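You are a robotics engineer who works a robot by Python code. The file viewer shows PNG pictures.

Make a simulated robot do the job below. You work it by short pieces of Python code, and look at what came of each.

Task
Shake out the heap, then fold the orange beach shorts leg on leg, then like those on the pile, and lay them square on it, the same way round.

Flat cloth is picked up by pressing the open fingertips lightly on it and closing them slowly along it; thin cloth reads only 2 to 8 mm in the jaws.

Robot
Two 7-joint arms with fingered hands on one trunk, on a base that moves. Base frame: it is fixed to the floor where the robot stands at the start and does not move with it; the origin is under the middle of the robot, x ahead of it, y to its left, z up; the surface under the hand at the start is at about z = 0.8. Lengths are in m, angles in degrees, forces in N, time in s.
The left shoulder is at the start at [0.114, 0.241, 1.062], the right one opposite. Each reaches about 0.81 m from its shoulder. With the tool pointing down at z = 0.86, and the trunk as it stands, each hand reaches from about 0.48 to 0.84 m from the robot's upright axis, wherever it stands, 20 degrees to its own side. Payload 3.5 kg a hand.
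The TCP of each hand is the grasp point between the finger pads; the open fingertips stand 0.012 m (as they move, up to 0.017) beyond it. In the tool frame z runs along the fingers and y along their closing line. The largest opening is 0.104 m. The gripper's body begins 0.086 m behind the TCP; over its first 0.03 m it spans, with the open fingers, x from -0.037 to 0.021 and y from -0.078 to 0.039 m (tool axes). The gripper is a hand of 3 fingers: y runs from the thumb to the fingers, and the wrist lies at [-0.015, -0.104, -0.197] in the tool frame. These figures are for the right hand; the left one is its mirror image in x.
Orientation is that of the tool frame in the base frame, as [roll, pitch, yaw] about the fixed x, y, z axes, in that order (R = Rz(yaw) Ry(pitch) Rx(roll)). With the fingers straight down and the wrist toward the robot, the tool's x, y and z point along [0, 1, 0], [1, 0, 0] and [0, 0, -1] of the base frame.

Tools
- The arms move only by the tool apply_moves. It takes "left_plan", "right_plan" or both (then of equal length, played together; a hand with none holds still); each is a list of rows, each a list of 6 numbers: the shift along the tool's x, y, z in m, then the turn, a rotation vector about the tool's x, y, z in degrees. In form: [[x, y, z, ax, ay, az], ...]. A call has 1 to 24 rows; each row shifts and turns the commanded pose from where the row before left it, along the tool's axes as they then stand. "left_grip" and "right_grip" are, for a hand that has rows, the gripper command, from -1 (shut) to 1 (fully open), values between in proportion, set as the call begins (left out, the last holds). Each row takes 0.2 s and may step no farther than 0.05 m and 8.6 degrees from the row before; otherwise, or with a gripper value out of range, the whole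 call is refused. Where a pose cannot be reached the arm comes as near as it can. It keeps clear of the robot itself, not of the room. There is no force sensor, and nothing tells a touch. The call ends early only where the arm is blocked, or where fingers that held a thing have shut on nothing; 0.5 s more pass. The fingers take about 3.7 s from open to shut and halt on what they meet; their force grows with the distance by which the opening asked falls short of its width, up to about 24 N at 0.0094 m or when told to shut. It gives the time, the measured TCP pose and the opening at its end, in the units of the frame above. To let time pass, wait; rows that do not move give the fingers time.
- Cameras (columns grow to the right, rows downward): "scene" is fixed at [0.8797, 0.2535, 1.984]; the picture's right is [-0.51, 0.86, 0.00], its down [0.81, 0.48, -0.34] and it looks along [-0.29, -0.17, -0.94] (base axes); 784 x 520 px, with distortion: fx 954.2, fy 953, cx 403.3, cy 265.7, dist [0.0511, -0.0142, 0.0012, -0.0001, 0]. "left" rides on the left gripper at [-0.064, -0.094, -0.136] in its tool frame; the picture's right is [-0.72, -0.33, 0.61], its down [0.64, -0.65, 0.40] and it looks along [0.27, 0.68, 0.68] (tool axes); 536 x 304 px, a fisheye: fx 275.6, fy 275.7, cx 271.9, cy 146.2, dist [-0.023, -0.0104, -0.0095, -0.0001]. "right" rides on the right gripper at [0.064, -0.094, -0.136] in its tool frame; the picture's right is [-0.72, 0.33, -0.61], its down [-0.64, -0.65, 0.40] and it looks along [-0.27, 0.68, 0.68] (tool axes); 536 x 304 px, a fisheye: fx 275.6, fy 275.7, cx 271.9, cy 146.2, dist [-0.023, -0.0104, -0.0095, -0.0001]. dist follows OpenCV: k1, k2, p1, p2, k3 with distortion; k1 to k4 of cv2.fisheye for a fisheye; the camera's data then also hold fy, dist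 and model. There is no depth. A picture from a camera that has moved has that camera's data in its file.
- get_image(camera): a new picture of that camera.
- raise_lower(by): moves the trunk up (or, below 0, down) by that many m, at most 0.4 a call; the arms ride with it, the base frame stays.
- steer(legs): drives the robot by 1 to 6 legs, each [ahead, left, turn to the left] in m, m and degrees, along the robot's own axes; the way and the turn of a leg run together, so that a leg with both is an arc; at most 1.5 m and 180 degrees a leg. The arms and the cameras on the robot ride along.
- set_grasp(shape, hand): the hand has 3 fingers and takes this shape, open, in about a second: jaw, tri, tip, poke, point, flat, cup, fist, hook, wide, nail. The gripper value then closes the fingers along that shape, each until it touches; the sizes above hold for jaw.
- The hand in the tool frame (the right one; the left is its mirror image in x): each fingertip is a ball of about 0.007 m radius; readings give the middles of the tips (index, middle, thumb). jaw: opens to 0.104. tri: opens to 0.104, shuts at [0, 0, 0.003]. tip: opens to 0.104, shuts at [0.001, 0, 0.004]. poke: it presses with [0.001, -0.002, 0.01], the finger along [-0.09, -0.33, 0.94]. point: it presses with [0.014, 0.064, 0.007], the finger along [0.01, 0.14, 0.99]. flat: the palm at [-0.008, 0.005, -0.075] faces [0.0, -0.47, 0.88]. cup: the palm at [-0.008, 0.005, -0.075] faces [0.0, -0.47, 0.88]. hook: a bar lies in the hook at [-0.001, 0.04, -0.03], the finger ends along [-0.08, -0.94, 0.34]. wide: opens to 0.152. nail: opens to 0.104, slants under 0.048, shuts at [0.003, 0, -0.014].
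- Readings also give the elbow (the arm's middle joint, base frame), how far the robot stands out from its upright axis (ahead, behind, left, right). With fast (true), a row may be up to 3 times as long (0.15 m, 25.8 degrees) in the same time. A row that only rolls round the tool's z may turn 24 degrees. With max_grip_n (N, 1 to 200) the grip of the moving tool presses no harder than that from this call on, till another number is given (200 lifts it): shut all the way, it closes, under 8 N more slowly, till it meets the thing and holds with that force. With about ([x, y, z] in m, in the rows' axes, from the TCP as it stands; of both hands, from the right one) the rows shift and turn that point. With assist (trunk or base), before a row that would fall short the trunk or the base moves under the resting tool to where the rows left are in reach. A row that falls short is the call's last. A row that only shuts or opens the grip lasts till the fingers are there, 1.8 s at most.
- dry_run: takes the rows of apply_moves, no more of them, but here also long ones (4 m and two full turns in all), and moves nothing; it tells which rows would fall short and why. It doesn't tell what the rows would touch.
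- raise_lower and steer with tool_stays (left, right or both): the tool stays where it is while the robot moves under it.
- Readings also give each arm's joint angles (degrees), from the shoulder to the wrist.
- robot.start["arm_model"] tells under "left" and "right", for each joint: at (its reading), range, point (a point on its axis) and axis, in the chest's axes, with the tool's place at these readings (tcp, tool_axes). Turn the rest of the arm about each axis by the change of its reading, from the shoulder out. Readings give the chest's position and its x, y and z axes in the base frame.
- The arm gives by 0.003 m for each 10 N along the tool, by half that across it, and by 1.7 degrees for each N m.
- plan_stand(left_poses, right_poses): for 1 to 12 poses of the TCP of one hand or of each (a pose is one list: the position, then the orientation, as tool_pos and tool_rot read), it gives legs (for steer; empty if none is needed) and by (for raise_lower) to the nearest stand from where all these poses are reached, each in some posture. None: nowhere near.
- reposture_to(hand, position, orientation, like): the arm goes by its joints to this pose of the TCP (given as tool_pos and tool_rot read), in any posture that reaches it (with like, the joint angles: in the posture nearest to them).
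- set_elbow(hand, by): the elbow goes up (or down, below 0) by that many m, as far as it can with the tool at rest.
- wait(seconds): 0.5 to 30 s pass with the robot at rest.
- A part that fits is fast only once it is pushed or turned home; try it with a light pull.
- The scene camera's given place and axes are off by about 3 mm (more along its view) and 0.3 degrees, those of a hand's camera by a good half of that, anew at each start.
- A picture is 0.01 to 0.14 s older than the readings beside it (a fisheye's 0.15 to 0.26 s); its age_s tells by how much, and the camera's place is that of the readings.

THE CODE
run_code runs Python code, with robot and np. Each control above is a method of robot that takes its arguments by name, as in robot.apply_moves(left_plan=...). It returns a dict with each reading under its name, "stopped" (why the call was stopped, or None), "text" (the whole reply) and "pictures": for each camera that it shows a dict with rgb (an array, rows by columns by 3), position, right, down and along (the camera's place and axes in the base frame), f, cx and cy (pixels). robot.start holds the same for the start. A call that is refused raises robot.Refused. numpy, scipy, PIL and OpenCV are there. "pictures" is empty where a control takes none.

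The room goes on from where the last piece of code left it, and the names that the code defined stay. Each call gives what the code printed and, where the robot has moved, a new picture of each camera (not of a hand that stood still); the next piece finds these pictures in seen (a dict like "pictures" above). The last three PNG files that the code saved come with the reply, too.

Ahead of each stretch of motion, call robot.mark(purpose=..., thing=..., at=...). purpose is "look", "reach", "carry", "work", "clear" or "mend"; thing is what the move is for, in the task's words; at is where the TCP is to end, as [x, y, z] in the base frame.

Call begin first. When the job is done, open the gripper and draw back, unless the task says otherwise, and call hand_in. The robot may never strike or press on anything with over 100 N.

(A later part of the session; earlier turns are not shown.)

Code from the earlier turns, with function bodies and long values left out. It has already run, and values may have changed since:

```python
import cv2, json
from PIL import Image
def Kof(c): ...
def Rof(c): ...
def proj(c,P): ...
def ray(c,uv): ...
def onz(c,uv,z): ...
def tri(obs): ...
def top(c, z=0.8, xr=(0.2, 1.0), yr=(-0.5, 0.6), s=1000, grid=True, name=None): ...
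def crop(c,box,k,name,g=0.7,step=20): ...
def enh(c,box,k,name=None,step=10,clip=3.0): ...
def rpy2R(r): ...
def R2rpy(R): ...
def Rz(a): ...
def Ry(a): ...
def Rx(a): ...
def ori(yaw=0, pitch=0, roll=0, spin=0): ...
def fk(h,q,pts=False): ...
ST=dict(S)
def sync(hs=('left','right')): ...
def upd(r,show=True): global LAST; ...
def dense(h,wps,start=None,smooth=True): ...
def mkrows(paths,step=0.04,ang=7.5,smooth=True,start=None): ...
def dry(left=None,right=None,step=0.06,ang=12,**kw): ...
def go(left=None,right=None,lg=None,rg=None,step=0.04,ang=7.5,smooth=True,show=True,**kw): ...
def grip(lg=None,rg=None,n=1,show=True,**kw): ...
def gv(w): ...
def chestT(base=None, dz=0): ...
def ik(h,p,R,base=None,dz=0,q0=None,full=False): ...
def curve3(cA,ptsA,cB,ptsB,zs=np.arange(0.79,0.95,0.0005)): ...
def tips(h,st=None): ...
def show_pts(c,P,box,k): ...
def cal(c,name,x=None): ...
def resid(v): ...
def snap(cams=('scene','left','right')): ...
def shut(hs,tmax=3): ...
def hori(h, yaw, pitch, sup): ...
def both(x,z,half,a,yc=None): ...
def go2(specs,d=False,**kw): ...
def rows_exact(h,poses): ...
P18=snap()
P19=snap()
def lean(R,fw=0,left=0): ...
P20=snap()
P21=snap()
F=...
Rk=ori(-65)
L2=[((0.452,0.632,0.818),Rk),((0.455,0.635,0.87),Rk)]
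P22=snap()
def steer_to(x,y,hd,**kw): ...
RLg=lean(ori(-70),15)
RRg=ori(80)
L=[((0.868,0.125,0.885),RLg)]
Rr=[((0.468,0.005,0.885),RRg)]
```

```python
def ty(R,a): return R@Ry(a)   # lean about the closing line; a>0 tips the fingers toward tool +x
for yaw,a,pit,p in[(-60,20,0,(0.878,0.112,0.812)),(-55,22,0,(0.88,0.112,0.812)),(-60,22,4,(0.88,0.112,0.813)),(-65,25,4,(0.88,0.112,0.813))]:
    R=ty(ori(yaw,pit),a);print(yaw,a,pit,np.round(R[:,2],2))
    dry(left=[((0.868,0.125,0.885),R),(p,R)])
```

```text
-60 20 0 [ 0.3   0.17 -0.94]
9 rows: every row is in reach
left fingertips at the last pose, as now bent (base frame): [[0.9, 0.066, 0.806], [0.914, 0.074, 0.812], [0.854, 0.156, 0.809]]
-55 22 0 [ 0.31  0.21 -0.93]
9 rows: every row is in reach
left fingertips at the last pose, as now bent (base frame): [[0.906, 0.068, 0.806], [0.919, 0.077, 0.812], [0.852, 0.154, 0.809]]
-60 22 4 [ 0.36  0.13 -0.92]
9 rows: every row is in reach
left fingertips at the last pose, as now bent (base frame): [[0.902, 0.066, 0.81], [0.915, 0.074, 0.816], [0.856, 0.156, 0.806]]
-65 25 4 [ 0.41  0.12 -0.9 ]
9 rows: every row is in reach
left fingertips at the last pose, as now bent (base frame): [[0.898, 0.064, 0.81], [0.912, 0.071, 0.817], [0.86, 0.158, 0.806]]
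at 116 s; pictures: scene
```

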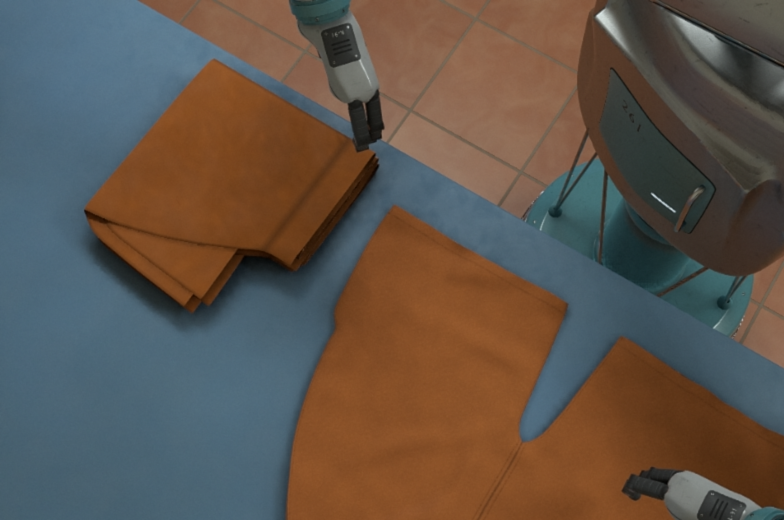

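```python
RLg=ty(ori(-60,1),20);RRg=ori(82)
go(left=[((0.74,0.31,0.91),ty(ori(-75),10)),((0.872,0.118,0.86),RLg)],right=[((0.44,-0.04,0.93),ori(65)),((0.466,0.005,0.86),RRg)],lg=gv(0.06),rg=gv(0.06),step=0.04,smooth='p')
P23=snap()
def top_tips(c,h,xr,yr,z=0.804,s=3000):
    im=top(c,z=z,xr=xr,yr=yr,s=s)
    for p in tips(h): cv2.circle(im,(int((yr[1]-p[1])*s),int((xr[1]-p[0])*s)),int(0.007*s),(0,255,0),1)
    return im
a=top_tips(P23['left'],'left',(0.76,0.98),(0.0,0.22));b=top_tips(P23['right'],'right',(0.36,0.58),(-0.1,0.12))
Image.fromarray(np.hstack([a[:655],b[:655]])).save('a.png')
```

```text
t 118.9 stopped None base [0.0862, 0.3216, -25.7] chest [0.1754, 0.2813, 1.068]
  left [0.8726, 0.1173, 0.8602] [178.9, -19.9, 30.3] w 0.0614 q [99.5, 11.8, -76.6, 39.9, 63.0, -53.1, -9.5] el [0.583, 0.389, 1.039]
  right [0.4661, 0.0055, 0.86] [-179.9, -0.1, 171.9] w 0.0602 q [98.7, 44.8, -82.2, 102.1, 115.7, -71.3, -54.8] el [0.214, -0.218, 1.04]
at 119 s; pictures: scene, right, left, a.png
```

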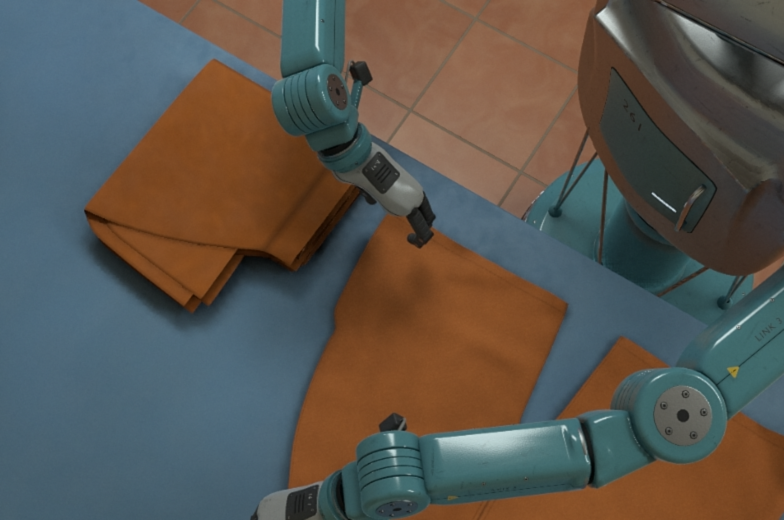

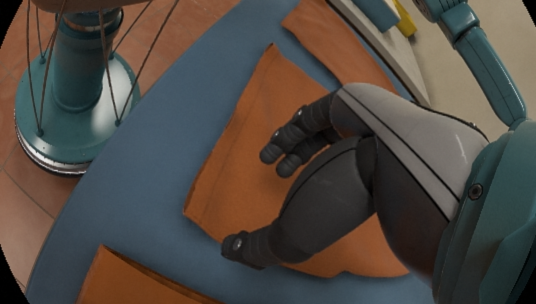

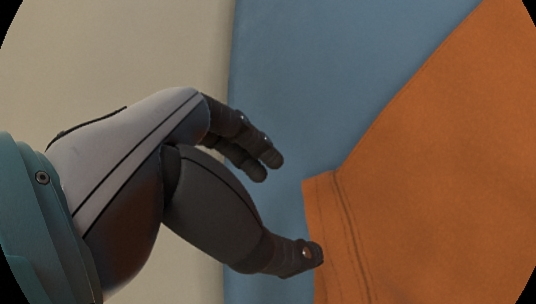

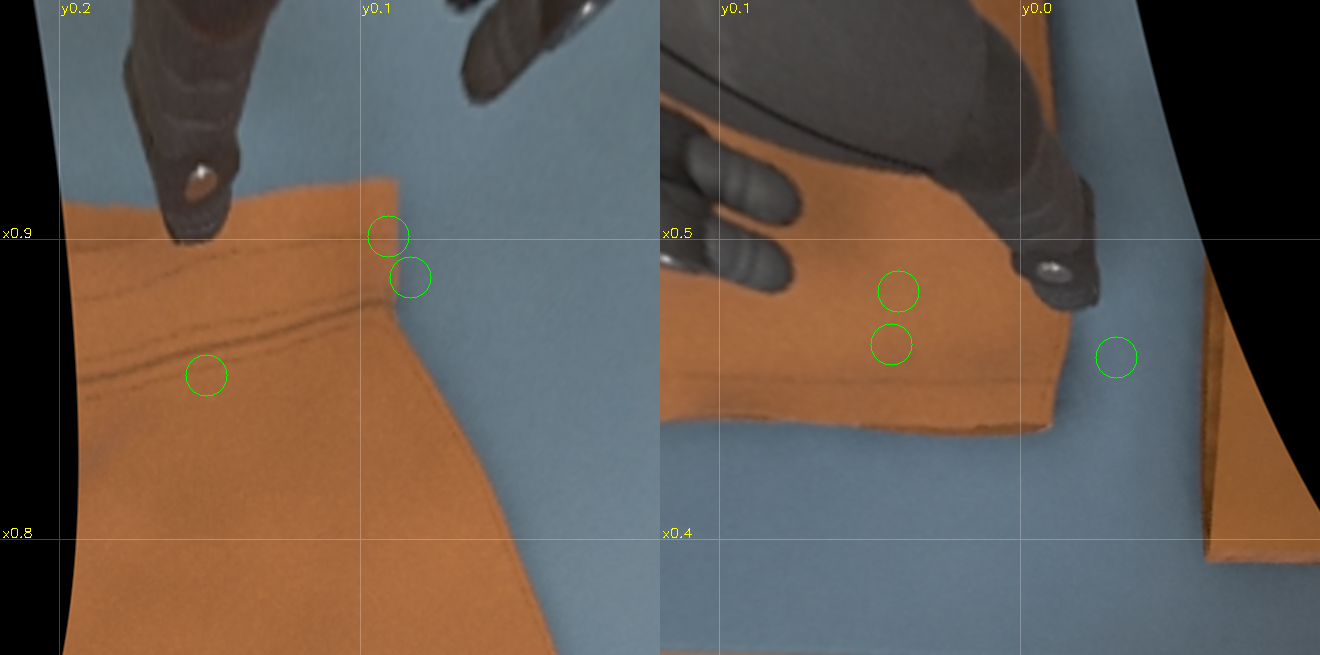

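```python
go(left=[((0.881,0.106,0.813),RLg)],right=[((0.464,0.005,0.812),RRg)],step=0.016)
print(tips('left'),tips('right'))
shut(['left','right'])
P24=snap()
a=enh(P24['left'],(220,130,400,290),3.5);b=enh(P24['right'],(150,130,330,290),3.5)
Image.fromarray(np.hstack([a,b])).save('a.png')
print(ST['left_tool_pos'],ST['right_tool_pos'])
```

```text
t 120.2 stopped None base [0.0863, 0.3216, -25.7] chest [0.1754, 0.2813, 1.0672]
  left [0.8806, 0.1058, 0.8141] [178.8, -20.0, 30.3] w 0.0618 q [96.6, 2.7, -74.2, 21.7, 65.2, -45.6, -19.6] el [0.562, 0.346, 1.023]
  right [0.4636, 0.0054, 0.8134] [179.9, 0.0, 171.8] w 0.0598 q [94.6, 45.2, -85.3, 101.9, 112.8, -66.6, -58.0] el [0.21, -0.218, 1.021]
[[0.89565249 0.07154092 0.80921659]
 [0.90919946 0.07910246 0.81454978]
 [0.86200738 0.14037783 0.81085839]] [[ 0.46258475  0.04182412  0.80946266]
 [ 0.47977922  0.0398517   0.80936354]
 [ 0.45827981 -0.03222069  0.81043368]]
w [0.0, 0.0] t 123.6
w [0.0, 0.0]
[0.881, 0.1054, 0.8148] [0.4635, 0.0054, 0.8146]
at 124 s; pictures: scene, right, left, a.png
```

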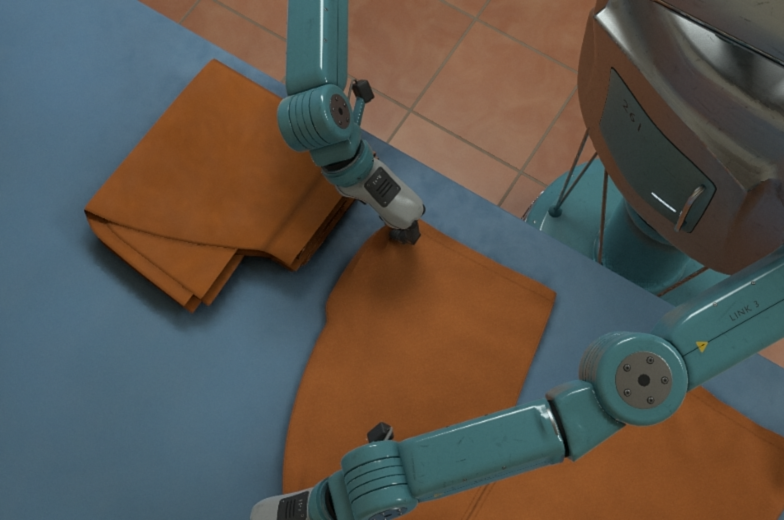

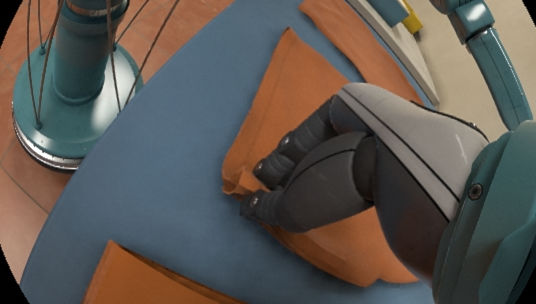

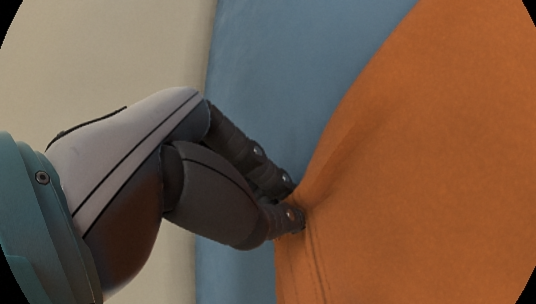

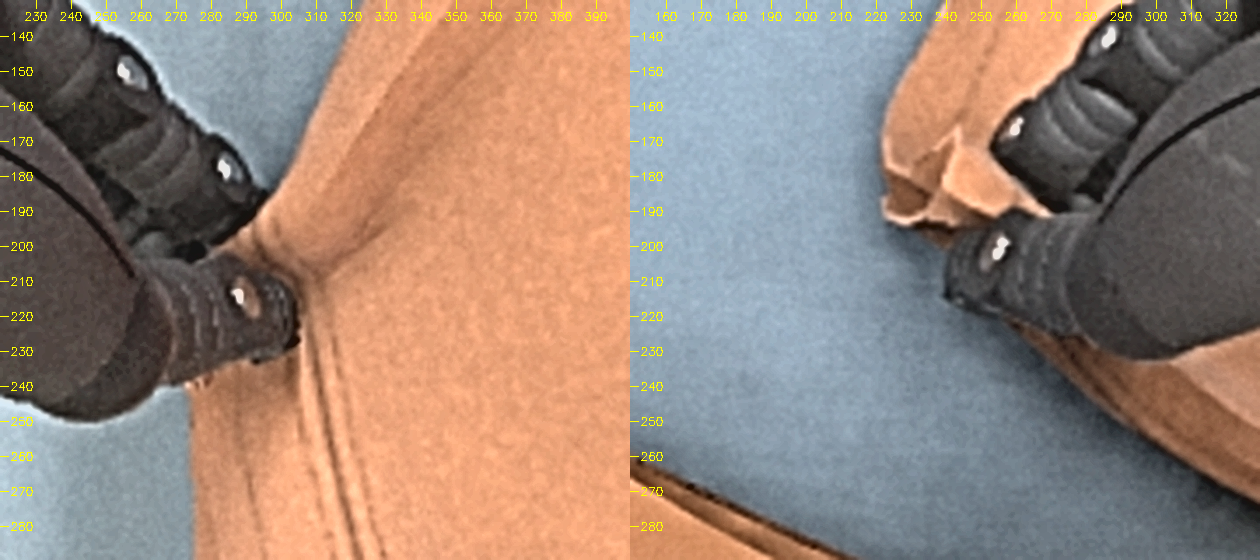

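```python
L=[((0.882,0.125,0.855),RLg),((0.883,0.152,0.895),RLg),((0.885,0.19,0.922),ty(ori(-66,1),18))]
Rr=[((0.467,0.06,0.91),RRg),((0.471,0.128,0.995),ori(84)),((0.475,0.205,1.04),ori(86))]
dry(left=L,right=Rr)
robot.mark(purpose='work',thing='fold the orange beach shorts leg on leg',at=[0.493,0.555,0.825])
go(left=L,right=Rr,step=0.028,smooth='p')
```

```text
6 rows: every row is in reach
left fingertips at the last pose, as now bent (base frame): [[0.881, 0.186, 0.916], [0.897, 0.195, 0.921], [0.883, 0.201, 0.918]]
right fingertips at the last pose, as now bent (base frame): [[0.47, 0.211, 1.035], [0.484, 0.209, 1.036], [0.474, 0.197, 1.036]]
t 126.6 stopped None base [0.0863, 0.3216, -25.7] chest [0.1762, 0.281, 1.0666]
  left [0.8857, 0.1906, 0.921] [179.2, -18.1, 24.3] w 0.0 q [103.5, 25.3, -72.3, 50.4, 73.5, -60.7, -21.9] el [0.6, 0.459, 1.061]
  right [0.4754, 0.205, 1.0397] [-179.9, -0.2, 176.0] w 0.0 q [121.7, 14.8, -76.1, 95.0, 124.8, -72.9, -27.3] el [0.323, -0.113, 1.152]
at 127 s; pictures: scene, right, left
```

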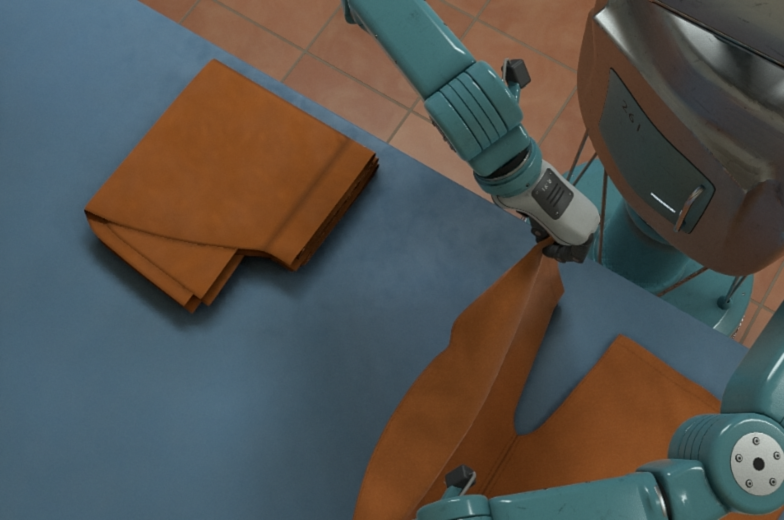

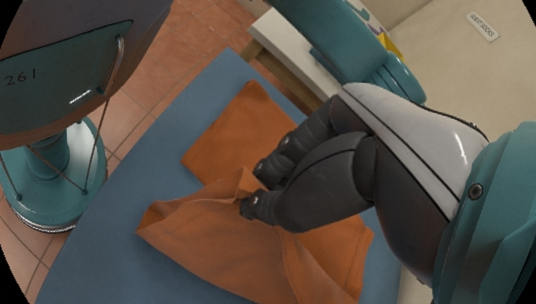

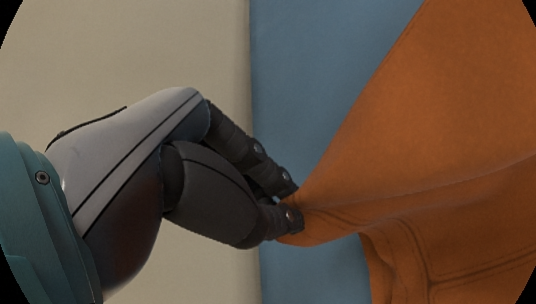

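```python
P25=snap()
print('crotch',onz(P25['scene'],(516,435),0.805),'junction',onz(P25['left'],(432,283),0.81))
top(P25['right'],z=0.806,xr=(0.35,1.0),yr=(0.0,0.7),s=1400,name='a.png')
top(P25['left'],z=0.806,xr=(0.6,1.0),yr=(0.0,0.5),s=2000,name='b.png')
enh(P25['right'],(120,130,300,290),6,'c.png')
```

```text
crotch [[0.62513757 0.27398262 0.805     ]] junction [[0.84536828 0.26901744 0.81      ]]
at 128 s; pictures: a.png, b.png, c.png
```

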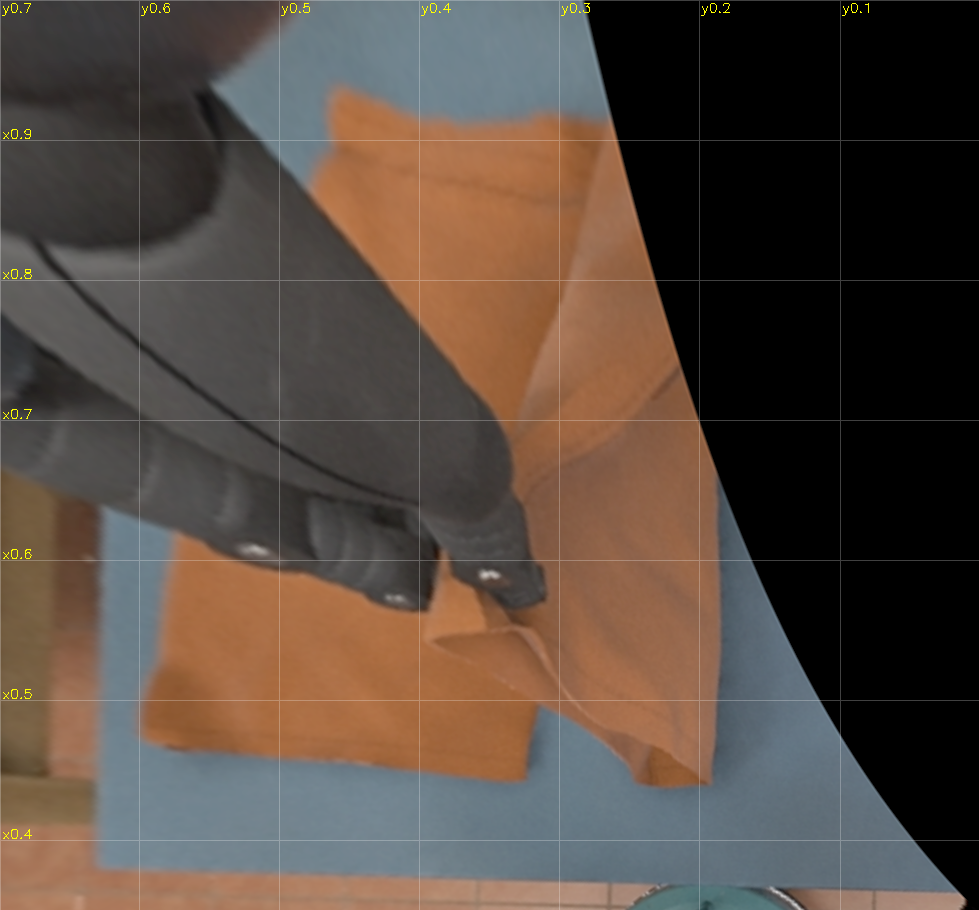

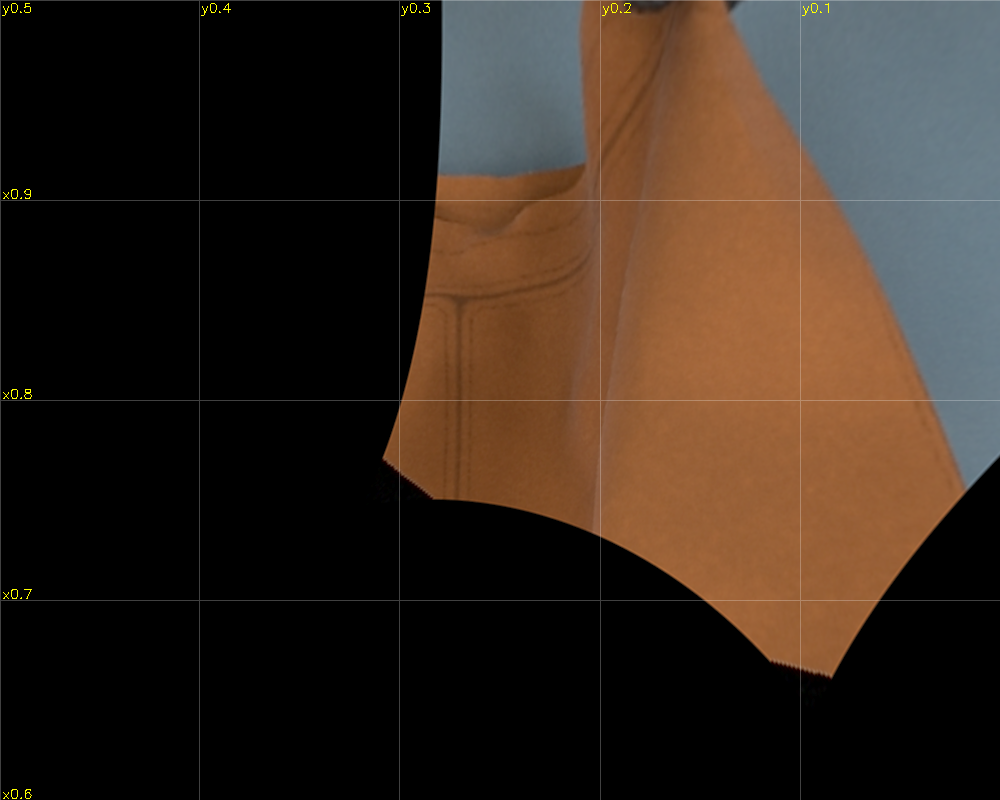

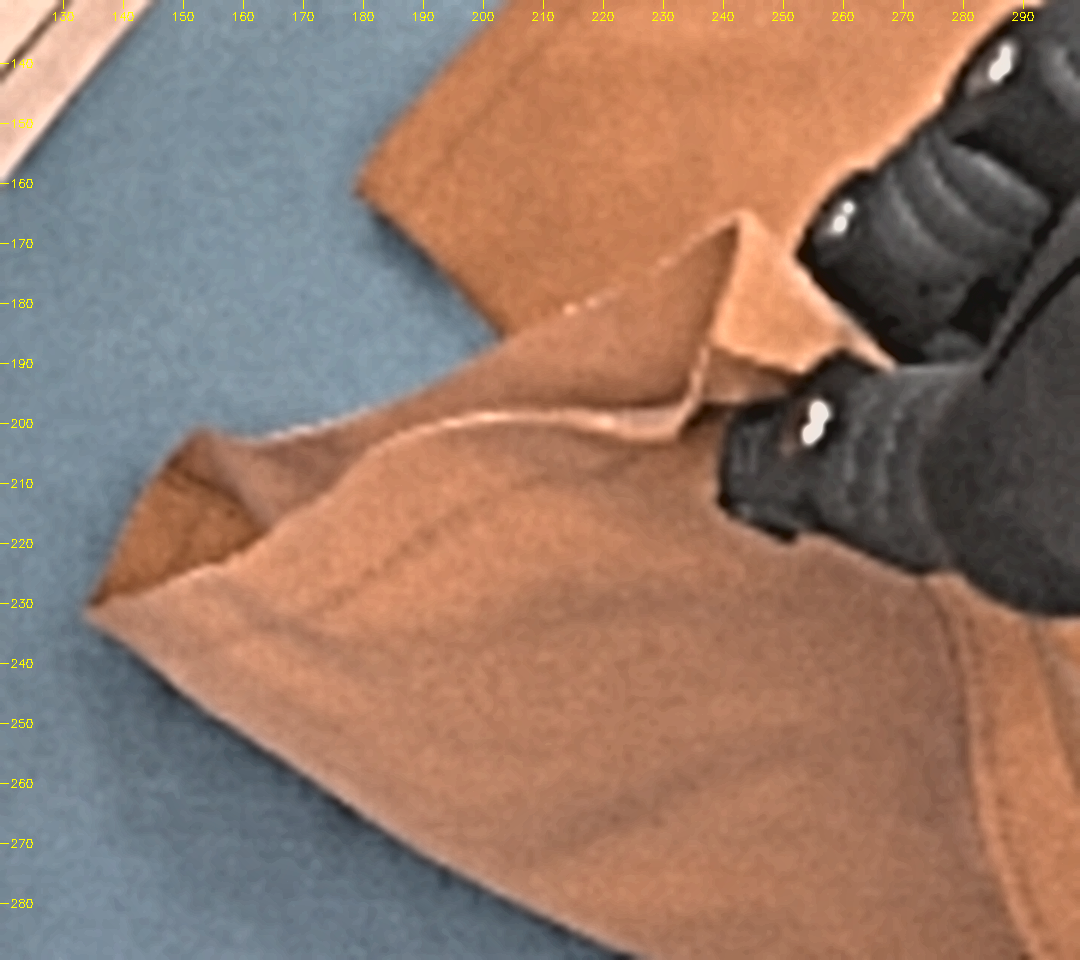

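```python
enh(P25['right'],(230,200,390,304),6,'a.png')
enh(P25['scene'],(340,220,600,520),3.6,'b.png',step=20)
enh(P25['left'],(270,0,536,304),3.6,'c.png',step=20)
print(curve3(P25['left'],[(320,160),(340,120),(365,80),(390,45),(420,5)],P25['scene'],[(357,520),(362,490),(375,450),(400,405),(430,365),(450,345),(455,325),(490,290),(530,252)],zs=np.arange(0.8,1.05,0.0005)))
print(curve3(P25['left'],[(350,203),(400,190),(450,178),(500,163),(530,153)],P25['scene'],[(410,520),(420,503),(450,455),(480,400),(510,330),(540,255)],zs=np.arange(0.8,1.05,0.0005)))
```

```text
[[ 0.828  0.19   0.945 21.522]
 [ 0.82   0.171  0.935  2.505]
 [ 0.799  0.161  0.937  0.27 ]
 [ 0.78   0.155  0.939  0.349]
 [ 0.758  0.151  0.943  0.428]]
[[0.793 0.22  0.976 1.69 ]
 [0.787 0.218 0.961 0.027]
 [0.775 0.218 0.948 0.077]
 [0.759 0.218 0.934 0.203]
 [0.746 0.218 0.924 0.174]]
at 128 s; pictures: a.png, b.png, c.png
```

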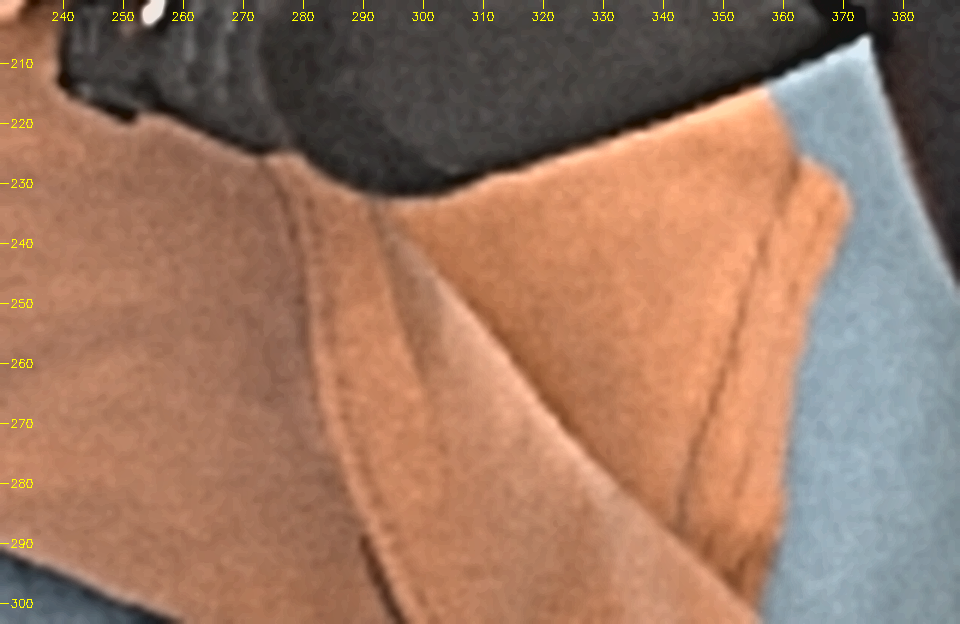

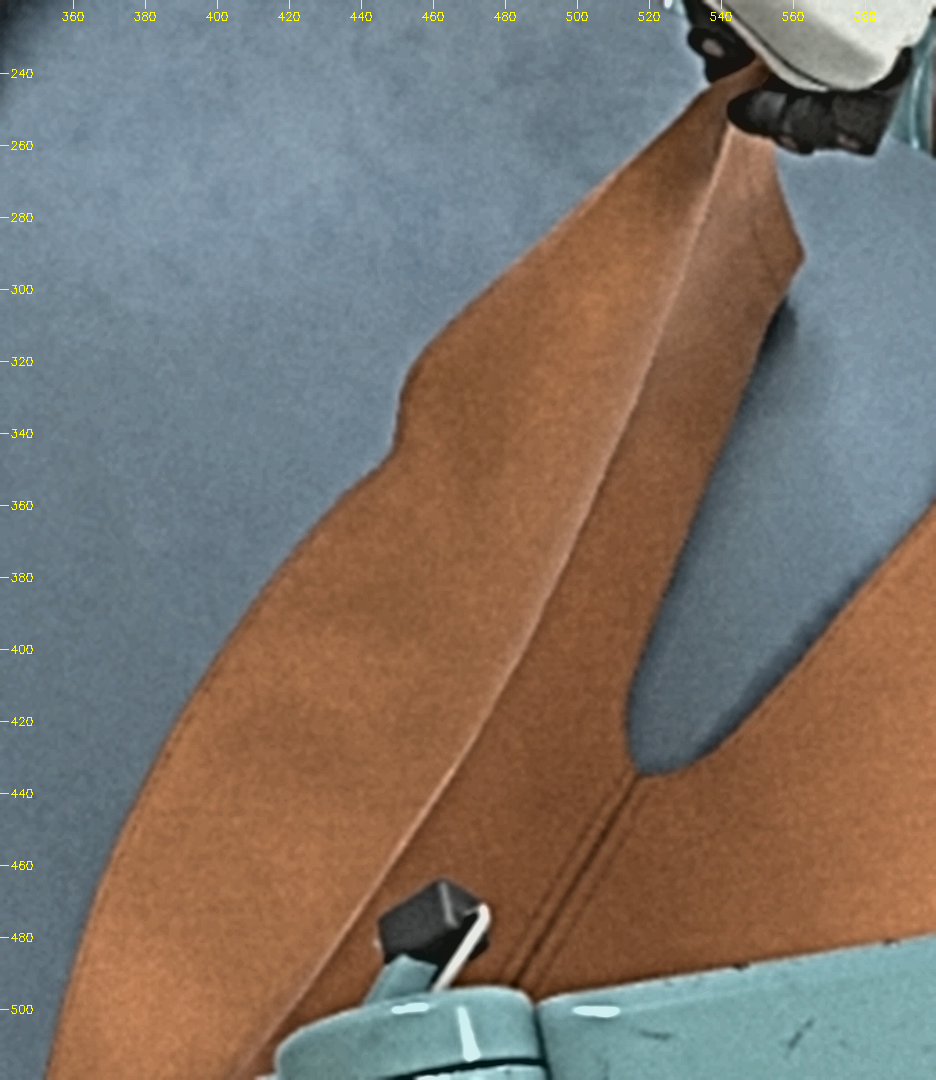

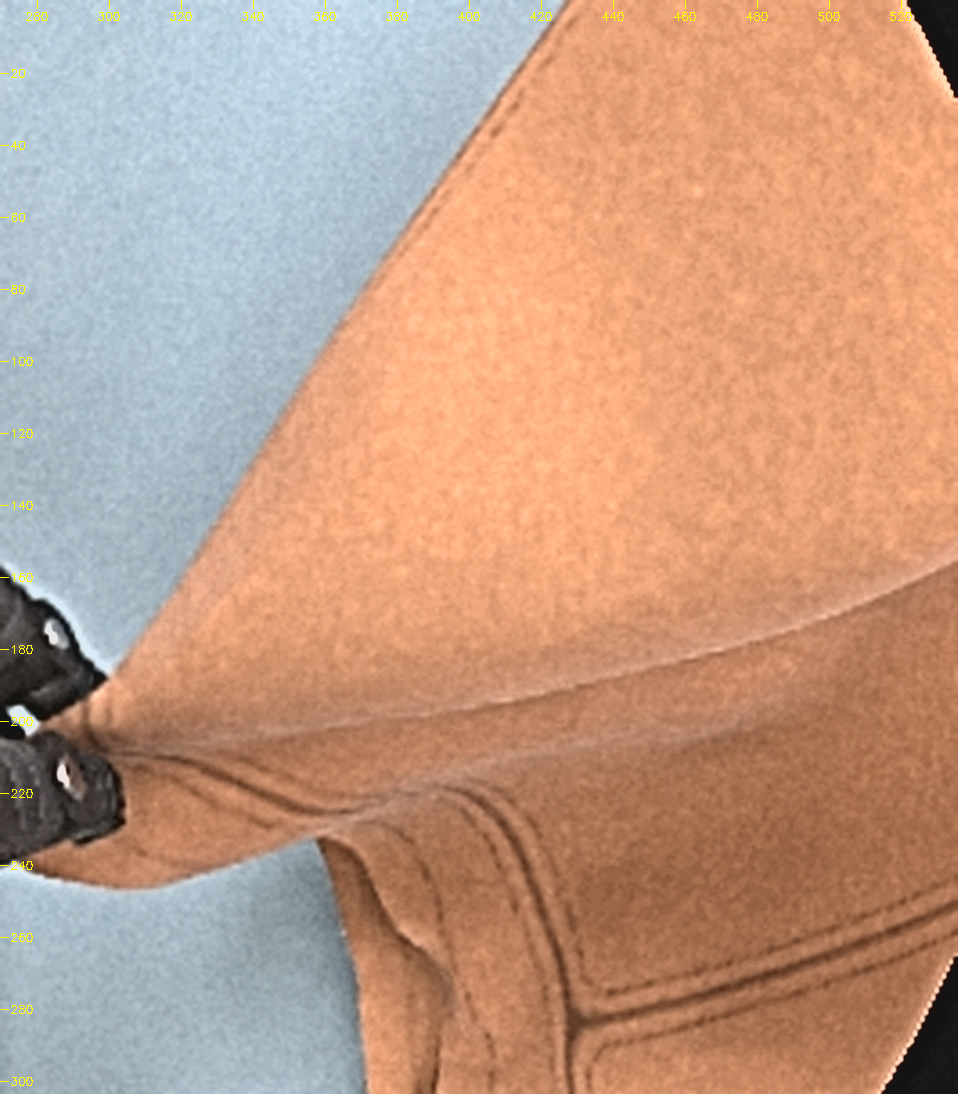

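```python
bx,by,bh=ST['robot x, y, heading']
steer_to(bx+0.004,by+0.17,bh)
P26=snap()
RLe=ty(ori(-80,5),14);RRe=ori(90)
L=[((0.892,0.39,0.90),ty(ori(-72,3),16)),((0.895,0.415,0.865),RLe),((0.897,0.432,0.826),RLe)]
Rr=[((0.485,0.45,1.015),ori(88)),((0.49,0.525,0.93),RRe),((0.494,0.568,0.828),RRe)]
dry(left=L,right=Rr)
```

```text
t 129.7 stopped None base [0.0986, 0.496, -25.6] chest [0.182, 0.4538, 1.0667]
  left [0.8913, 0.3618, 0.9219] [179.1, -18.0, 24.3] w 0.0 q [103.5, 25.2, -72.2, 50.4, 73.5, -60.7, -21.8] el [0.606, 0.63, 1.061]
  right [0.4809, 0.377, 1.0402] [179.8, 0.2, 175.8] w 0.0 q [121.7, 15.1, -76.0, 95.4, 124.6, -72.6, -27.2] el [0.327, 0.058, 1.152]
6 rows: every row is in reach
left fingertips at the last pose, as now bent (base frame): [[0.892, 0.429, 0.821], [0.91, 0.433, 0.825], [0.897, 0.443, 0.821]]
right fingertips at the last pose, as now bent (base frame): [[0.488, 0.573, 0.823], [0.502, 0.572, 0.824], [0.493, 0.56, 0.825]]
at 131 s; pictures: scene, right, left
```

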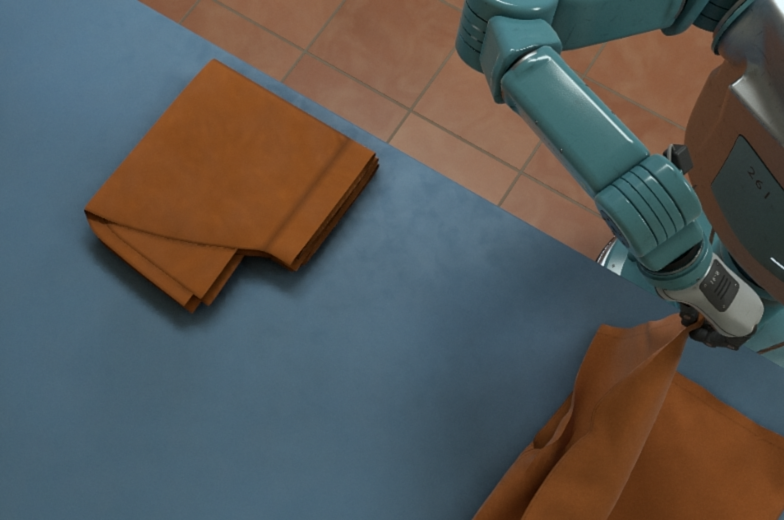

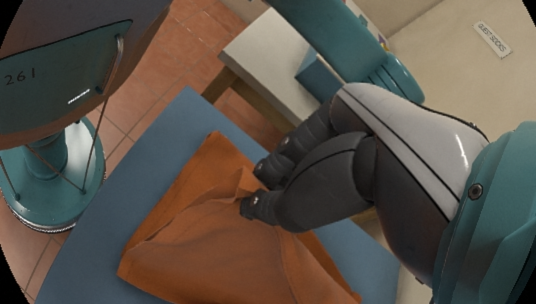

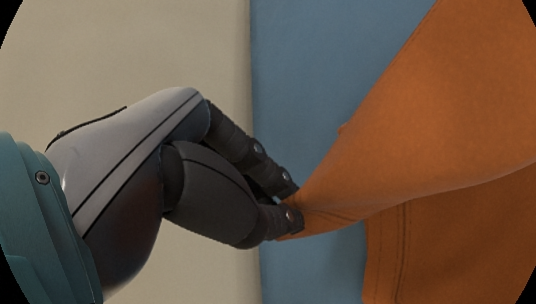

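```python
go(left=L[:2],right=Rr[:2],step=0.035,smooth='p')
P27=snap()
top(P27['left'],z=0.808,xr=(0.65,1.0),yr=(0.15,0.6),s=2200,name='a.png')
top(P27['right'],z=0.806,xr=(0.35,0.8),yr=(0.3,0.7),s=2000,name='b.png')
```

```text
t 133.2 stopped None base [0.0939, 0.4935, -26.1] chest [0.1822, 0.4539, 1.066]
  left [0.8951, 0.4143, 0.8659] [174.8, -13.9, 11.2] w 0.0 q [94.0, 32.8, -63.1, 47.9, 90.2, -59.4, -51.4] el [0.605, 0.674, 1.02]
  right [0.4897, 0.5248, 0.9302] [-180.0, 0.2, 179.7] w 0.0 q [118.3, -8.1, -89.6, 88.2, 116.8, -54.4, -24.1] el [0.384, 0.168, 1.126]
at 133 s; pictures: scene, right, left, a.png, b.png
```

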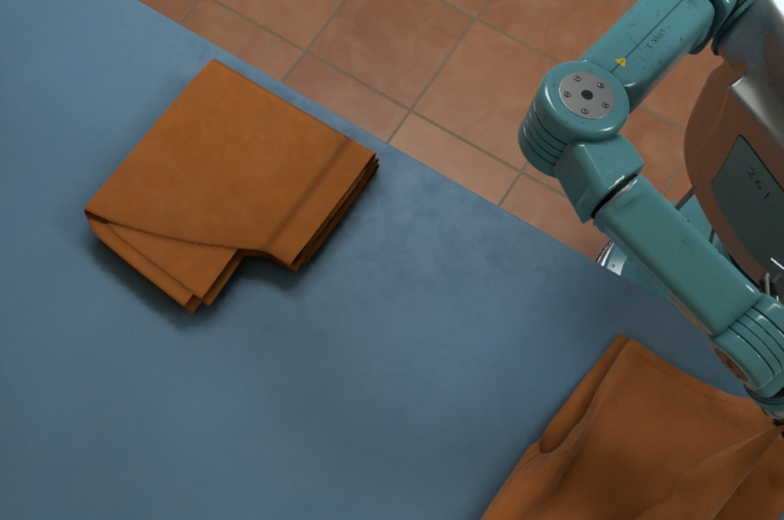

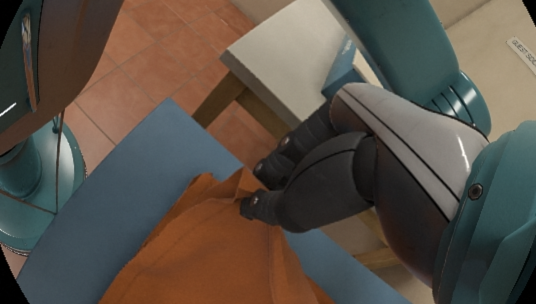

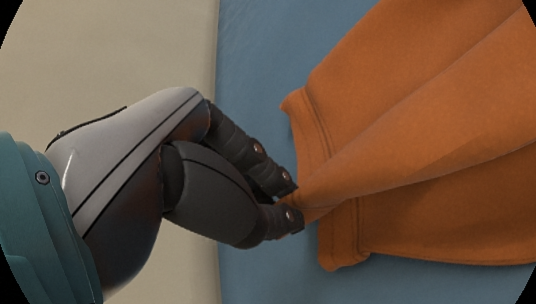

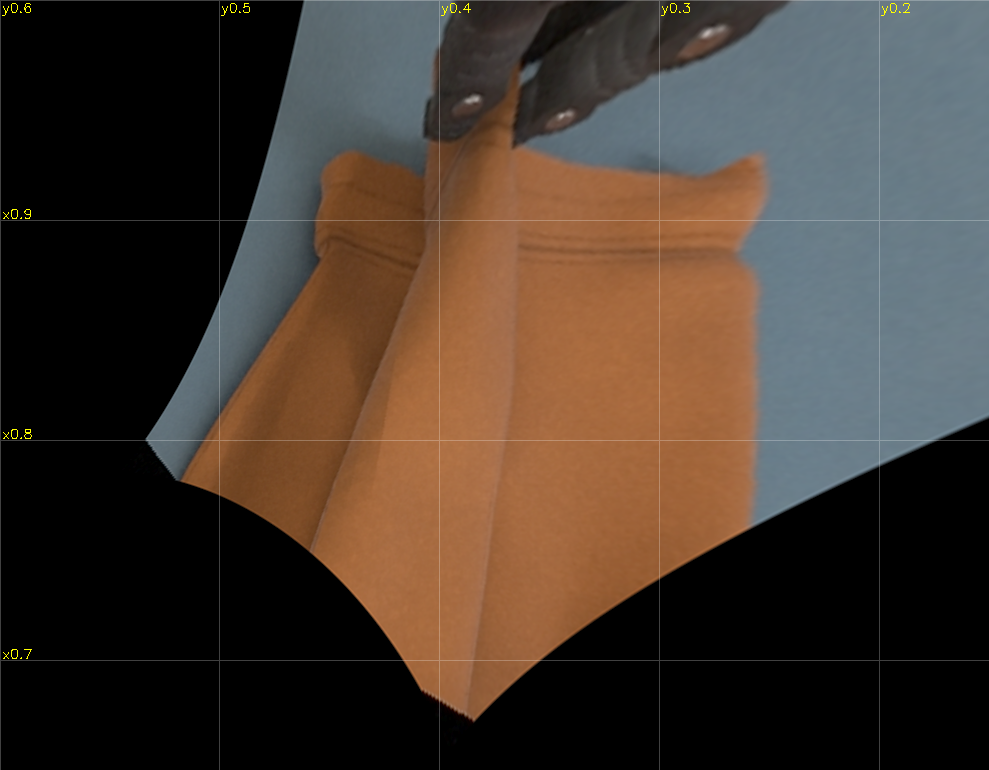

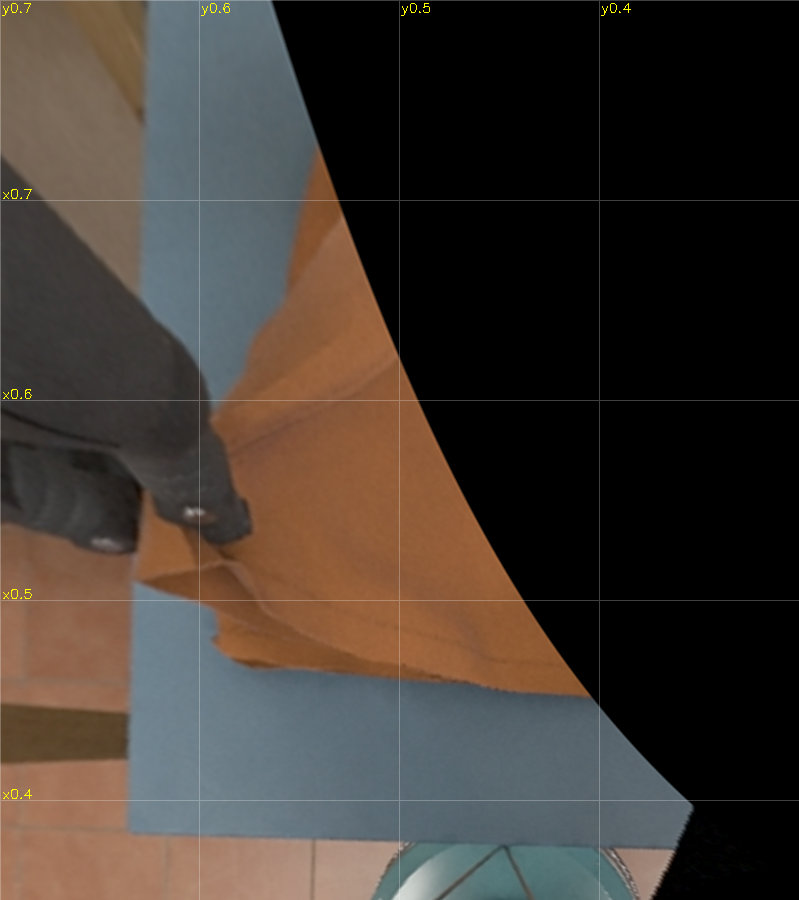

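```python
RLe=ty(ori(-82,24),14);RRe=ori(90,-16)
L=[((0.895,0.426,0.848),ty(ori(-81,16),14)),((0.894,0.434,0.829),RLe)]
Rr=[((0.493,0.553,0.885),ori(90,-9)),((0.496,0.571,0.829),RRe)]
dry(left=L,right=Rr)
```

```text
2 rows: right hand would fall short: row 2 (row 2: joint 2 at its end (1 is at the shoulder); short by 0.03 m and 4.0 degrees; no clear posture reaches the last pose from here; it does with the base 0.0 m ahead and 0.1 to the left; it does with the tool turned by [15.0, 0.0, 0.0] degrees about the base axes; with assist the robot looks for a place from which the rows are in reach)
left fingertips at the last pose, as now bent (base frame): [[0.889, 0.429, 0.825], [0.907, 0.434, 0.827], [0.895, 0.443, 0.821]]
right fingertips at the last pose, as now bent (base frame): [[0.49, 0.574, 0.823], [0.504, 0.574, 0.824], [0.495, 0.562, 0.828]]
at 133 s; pictures: scene
```

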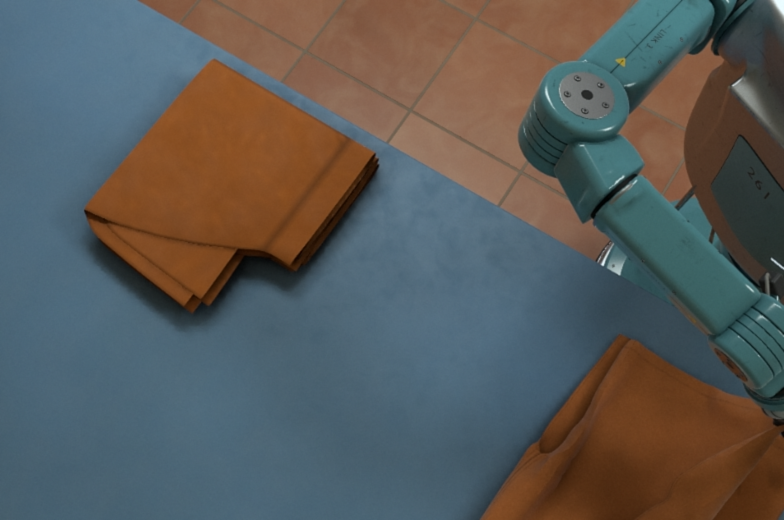

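```python
RRe=ori(92,0)
Rr=[((0.493,0.553,0.885),ori(91,0)),((0.496,0.571,0.829),RRe)]
r=dry(left=L,right=Rr)
if 'every row' in r['text']:
    go(left=L,right=Rr,step=0.03,smooth='p')
    P28=snap()
    enh(P28['left'],(260,20,536,290),3.8,'a.png',step=20)
    enh(P28['right'],(120,130,330,304),5,'b.png',step=20)
```

```text
2 rows: every row is in reach
left fingertips at the last pose, as now bent (base frame): [[0.889, 0.429, 0.825], [0.907, 0.434, 0.827], [0.895, 0.443, 0.821]]
right fingertips at the last pose, as now bent (base frame): [[0.49, 0.576, 0.824], [0.504, 0.575, 0.825], [0.495, 0.563, 0.826]]
t 134.6 stopped None base [0.0939, 0.4935, -26.1] chest [0.1819, 0.4541, 1.0668]
  left [0.8948, 0.4338, 0.8297] [155.5, -12.9, 13.9] w 0.0 q [77.2, 39.6, -48.5, 53.0, 106.8, -49.0, -70.6] el [0.584, 0.721, 0.962]
  right [0.4951, 0.5712, 0.8292] [-179.9, -0.2, -177.9] w 0.0 q [101.5, -17.7, -93.1, 78.8, 102.7, -53.6, -26.9] el [0.396, 0.215, 1.041]
at 135 s; pictures: scene, right, left, a.png, b.png
```

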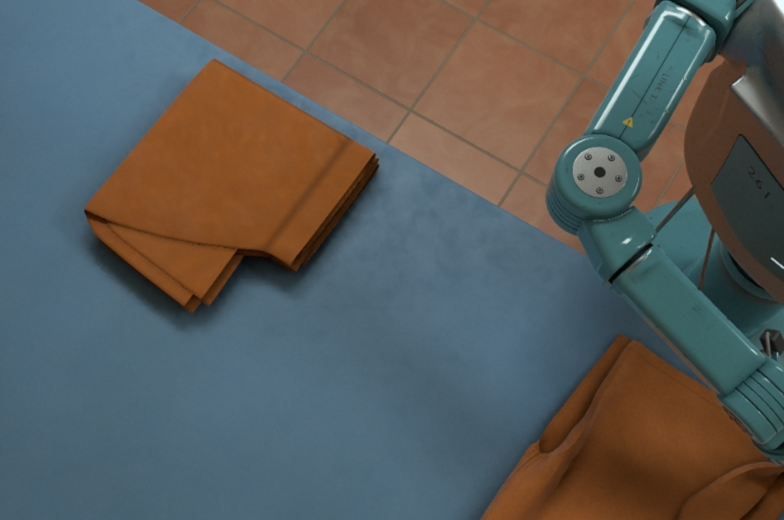

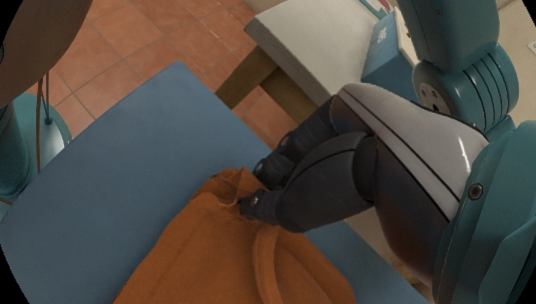

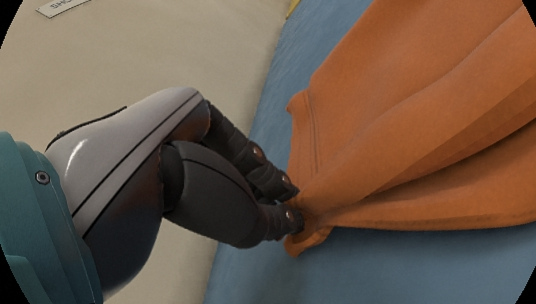

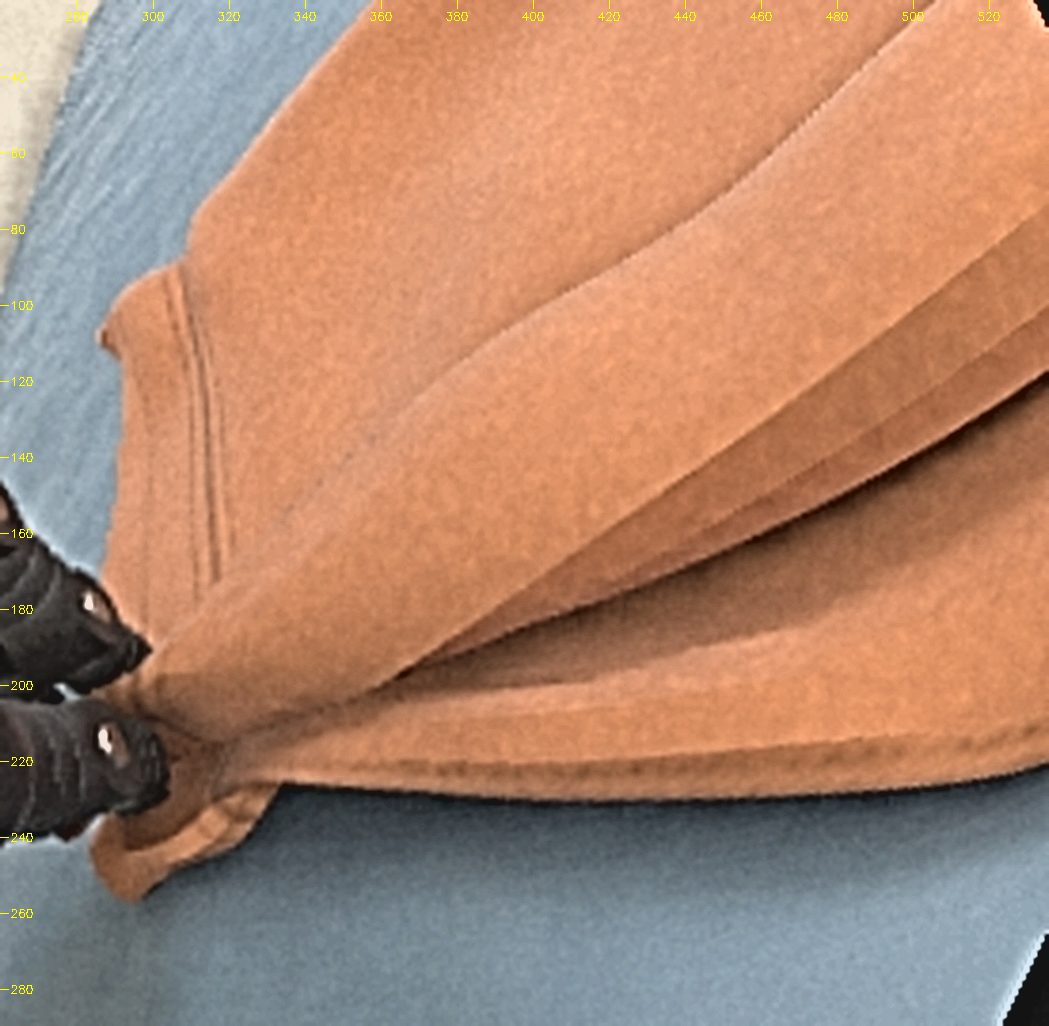

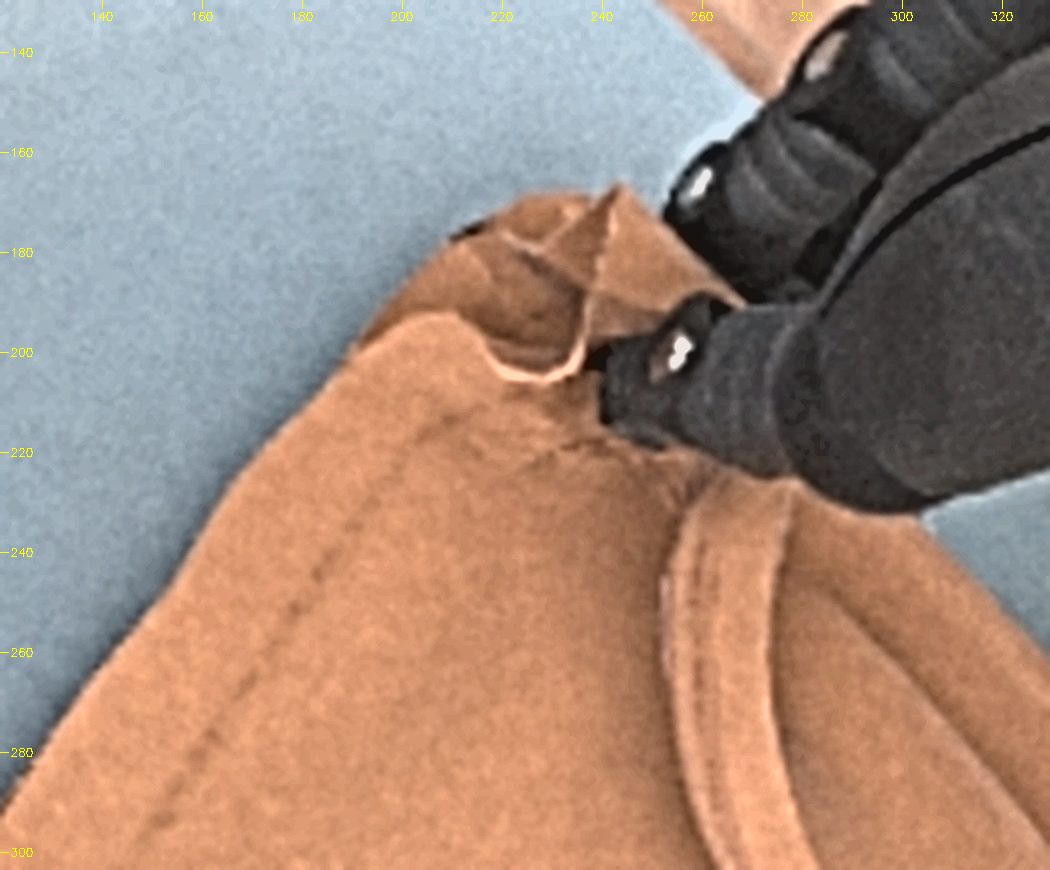

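```python
robot.mark(purpose='clear',thing='orange beach shorts',at=[0.50,0.52,0.93])
go(left=[((0.894,0.45,0.832),RLe)],right=[((0.497,0.586,0.830),ori(94,3))],lg=gv(0.04),rg=gv(0.04),step=0.005,show=False)
L=[((0.89,0.468,0.855),RLe),((0.80,0.47,0.95),ty(ori(-85,10),5))]
Rr=[((0.497,0.59,0.87),ori(94,6)),((0.50,0.44,0.95),ori(85,0))]
go(left=L,right=Rr,step=0.035,smooth='p')
P29=snap()
top(P29['left'],z=0.81,xr=(0.4,1.0),yr=(0.15,0.68),s=1700,name='a.png')
top(P29['right'],z=0.81,xr=(0.4,1.0),yr=(0.15,0.68),s=1700,name='b.png')
```

```text
t 138.4 stopped None base [0.0939, 0.4935, -26.1] chest [0.1819, 0.4541, 1.0668]
  left [0.801, 0.4701, 0.9503] [170.1, -5.1, 5.8] w 0.041 q [92.7, 52.2, -55.8, 77.0, 101.7, -71.2, -40.0] el [0.584, 0.775, 1.032]
  right [0.5002, 0.4392, 0.9496] [-179.9, 0.1, 175.2] w 0.0394 q [114.2, 5.8, -83.5, 95.3, 113.2, -62.0, -23.3] el [0.362, 0.097, 1.111]
at 138 s; pictures: scene, right, left, a.png, b.png
```

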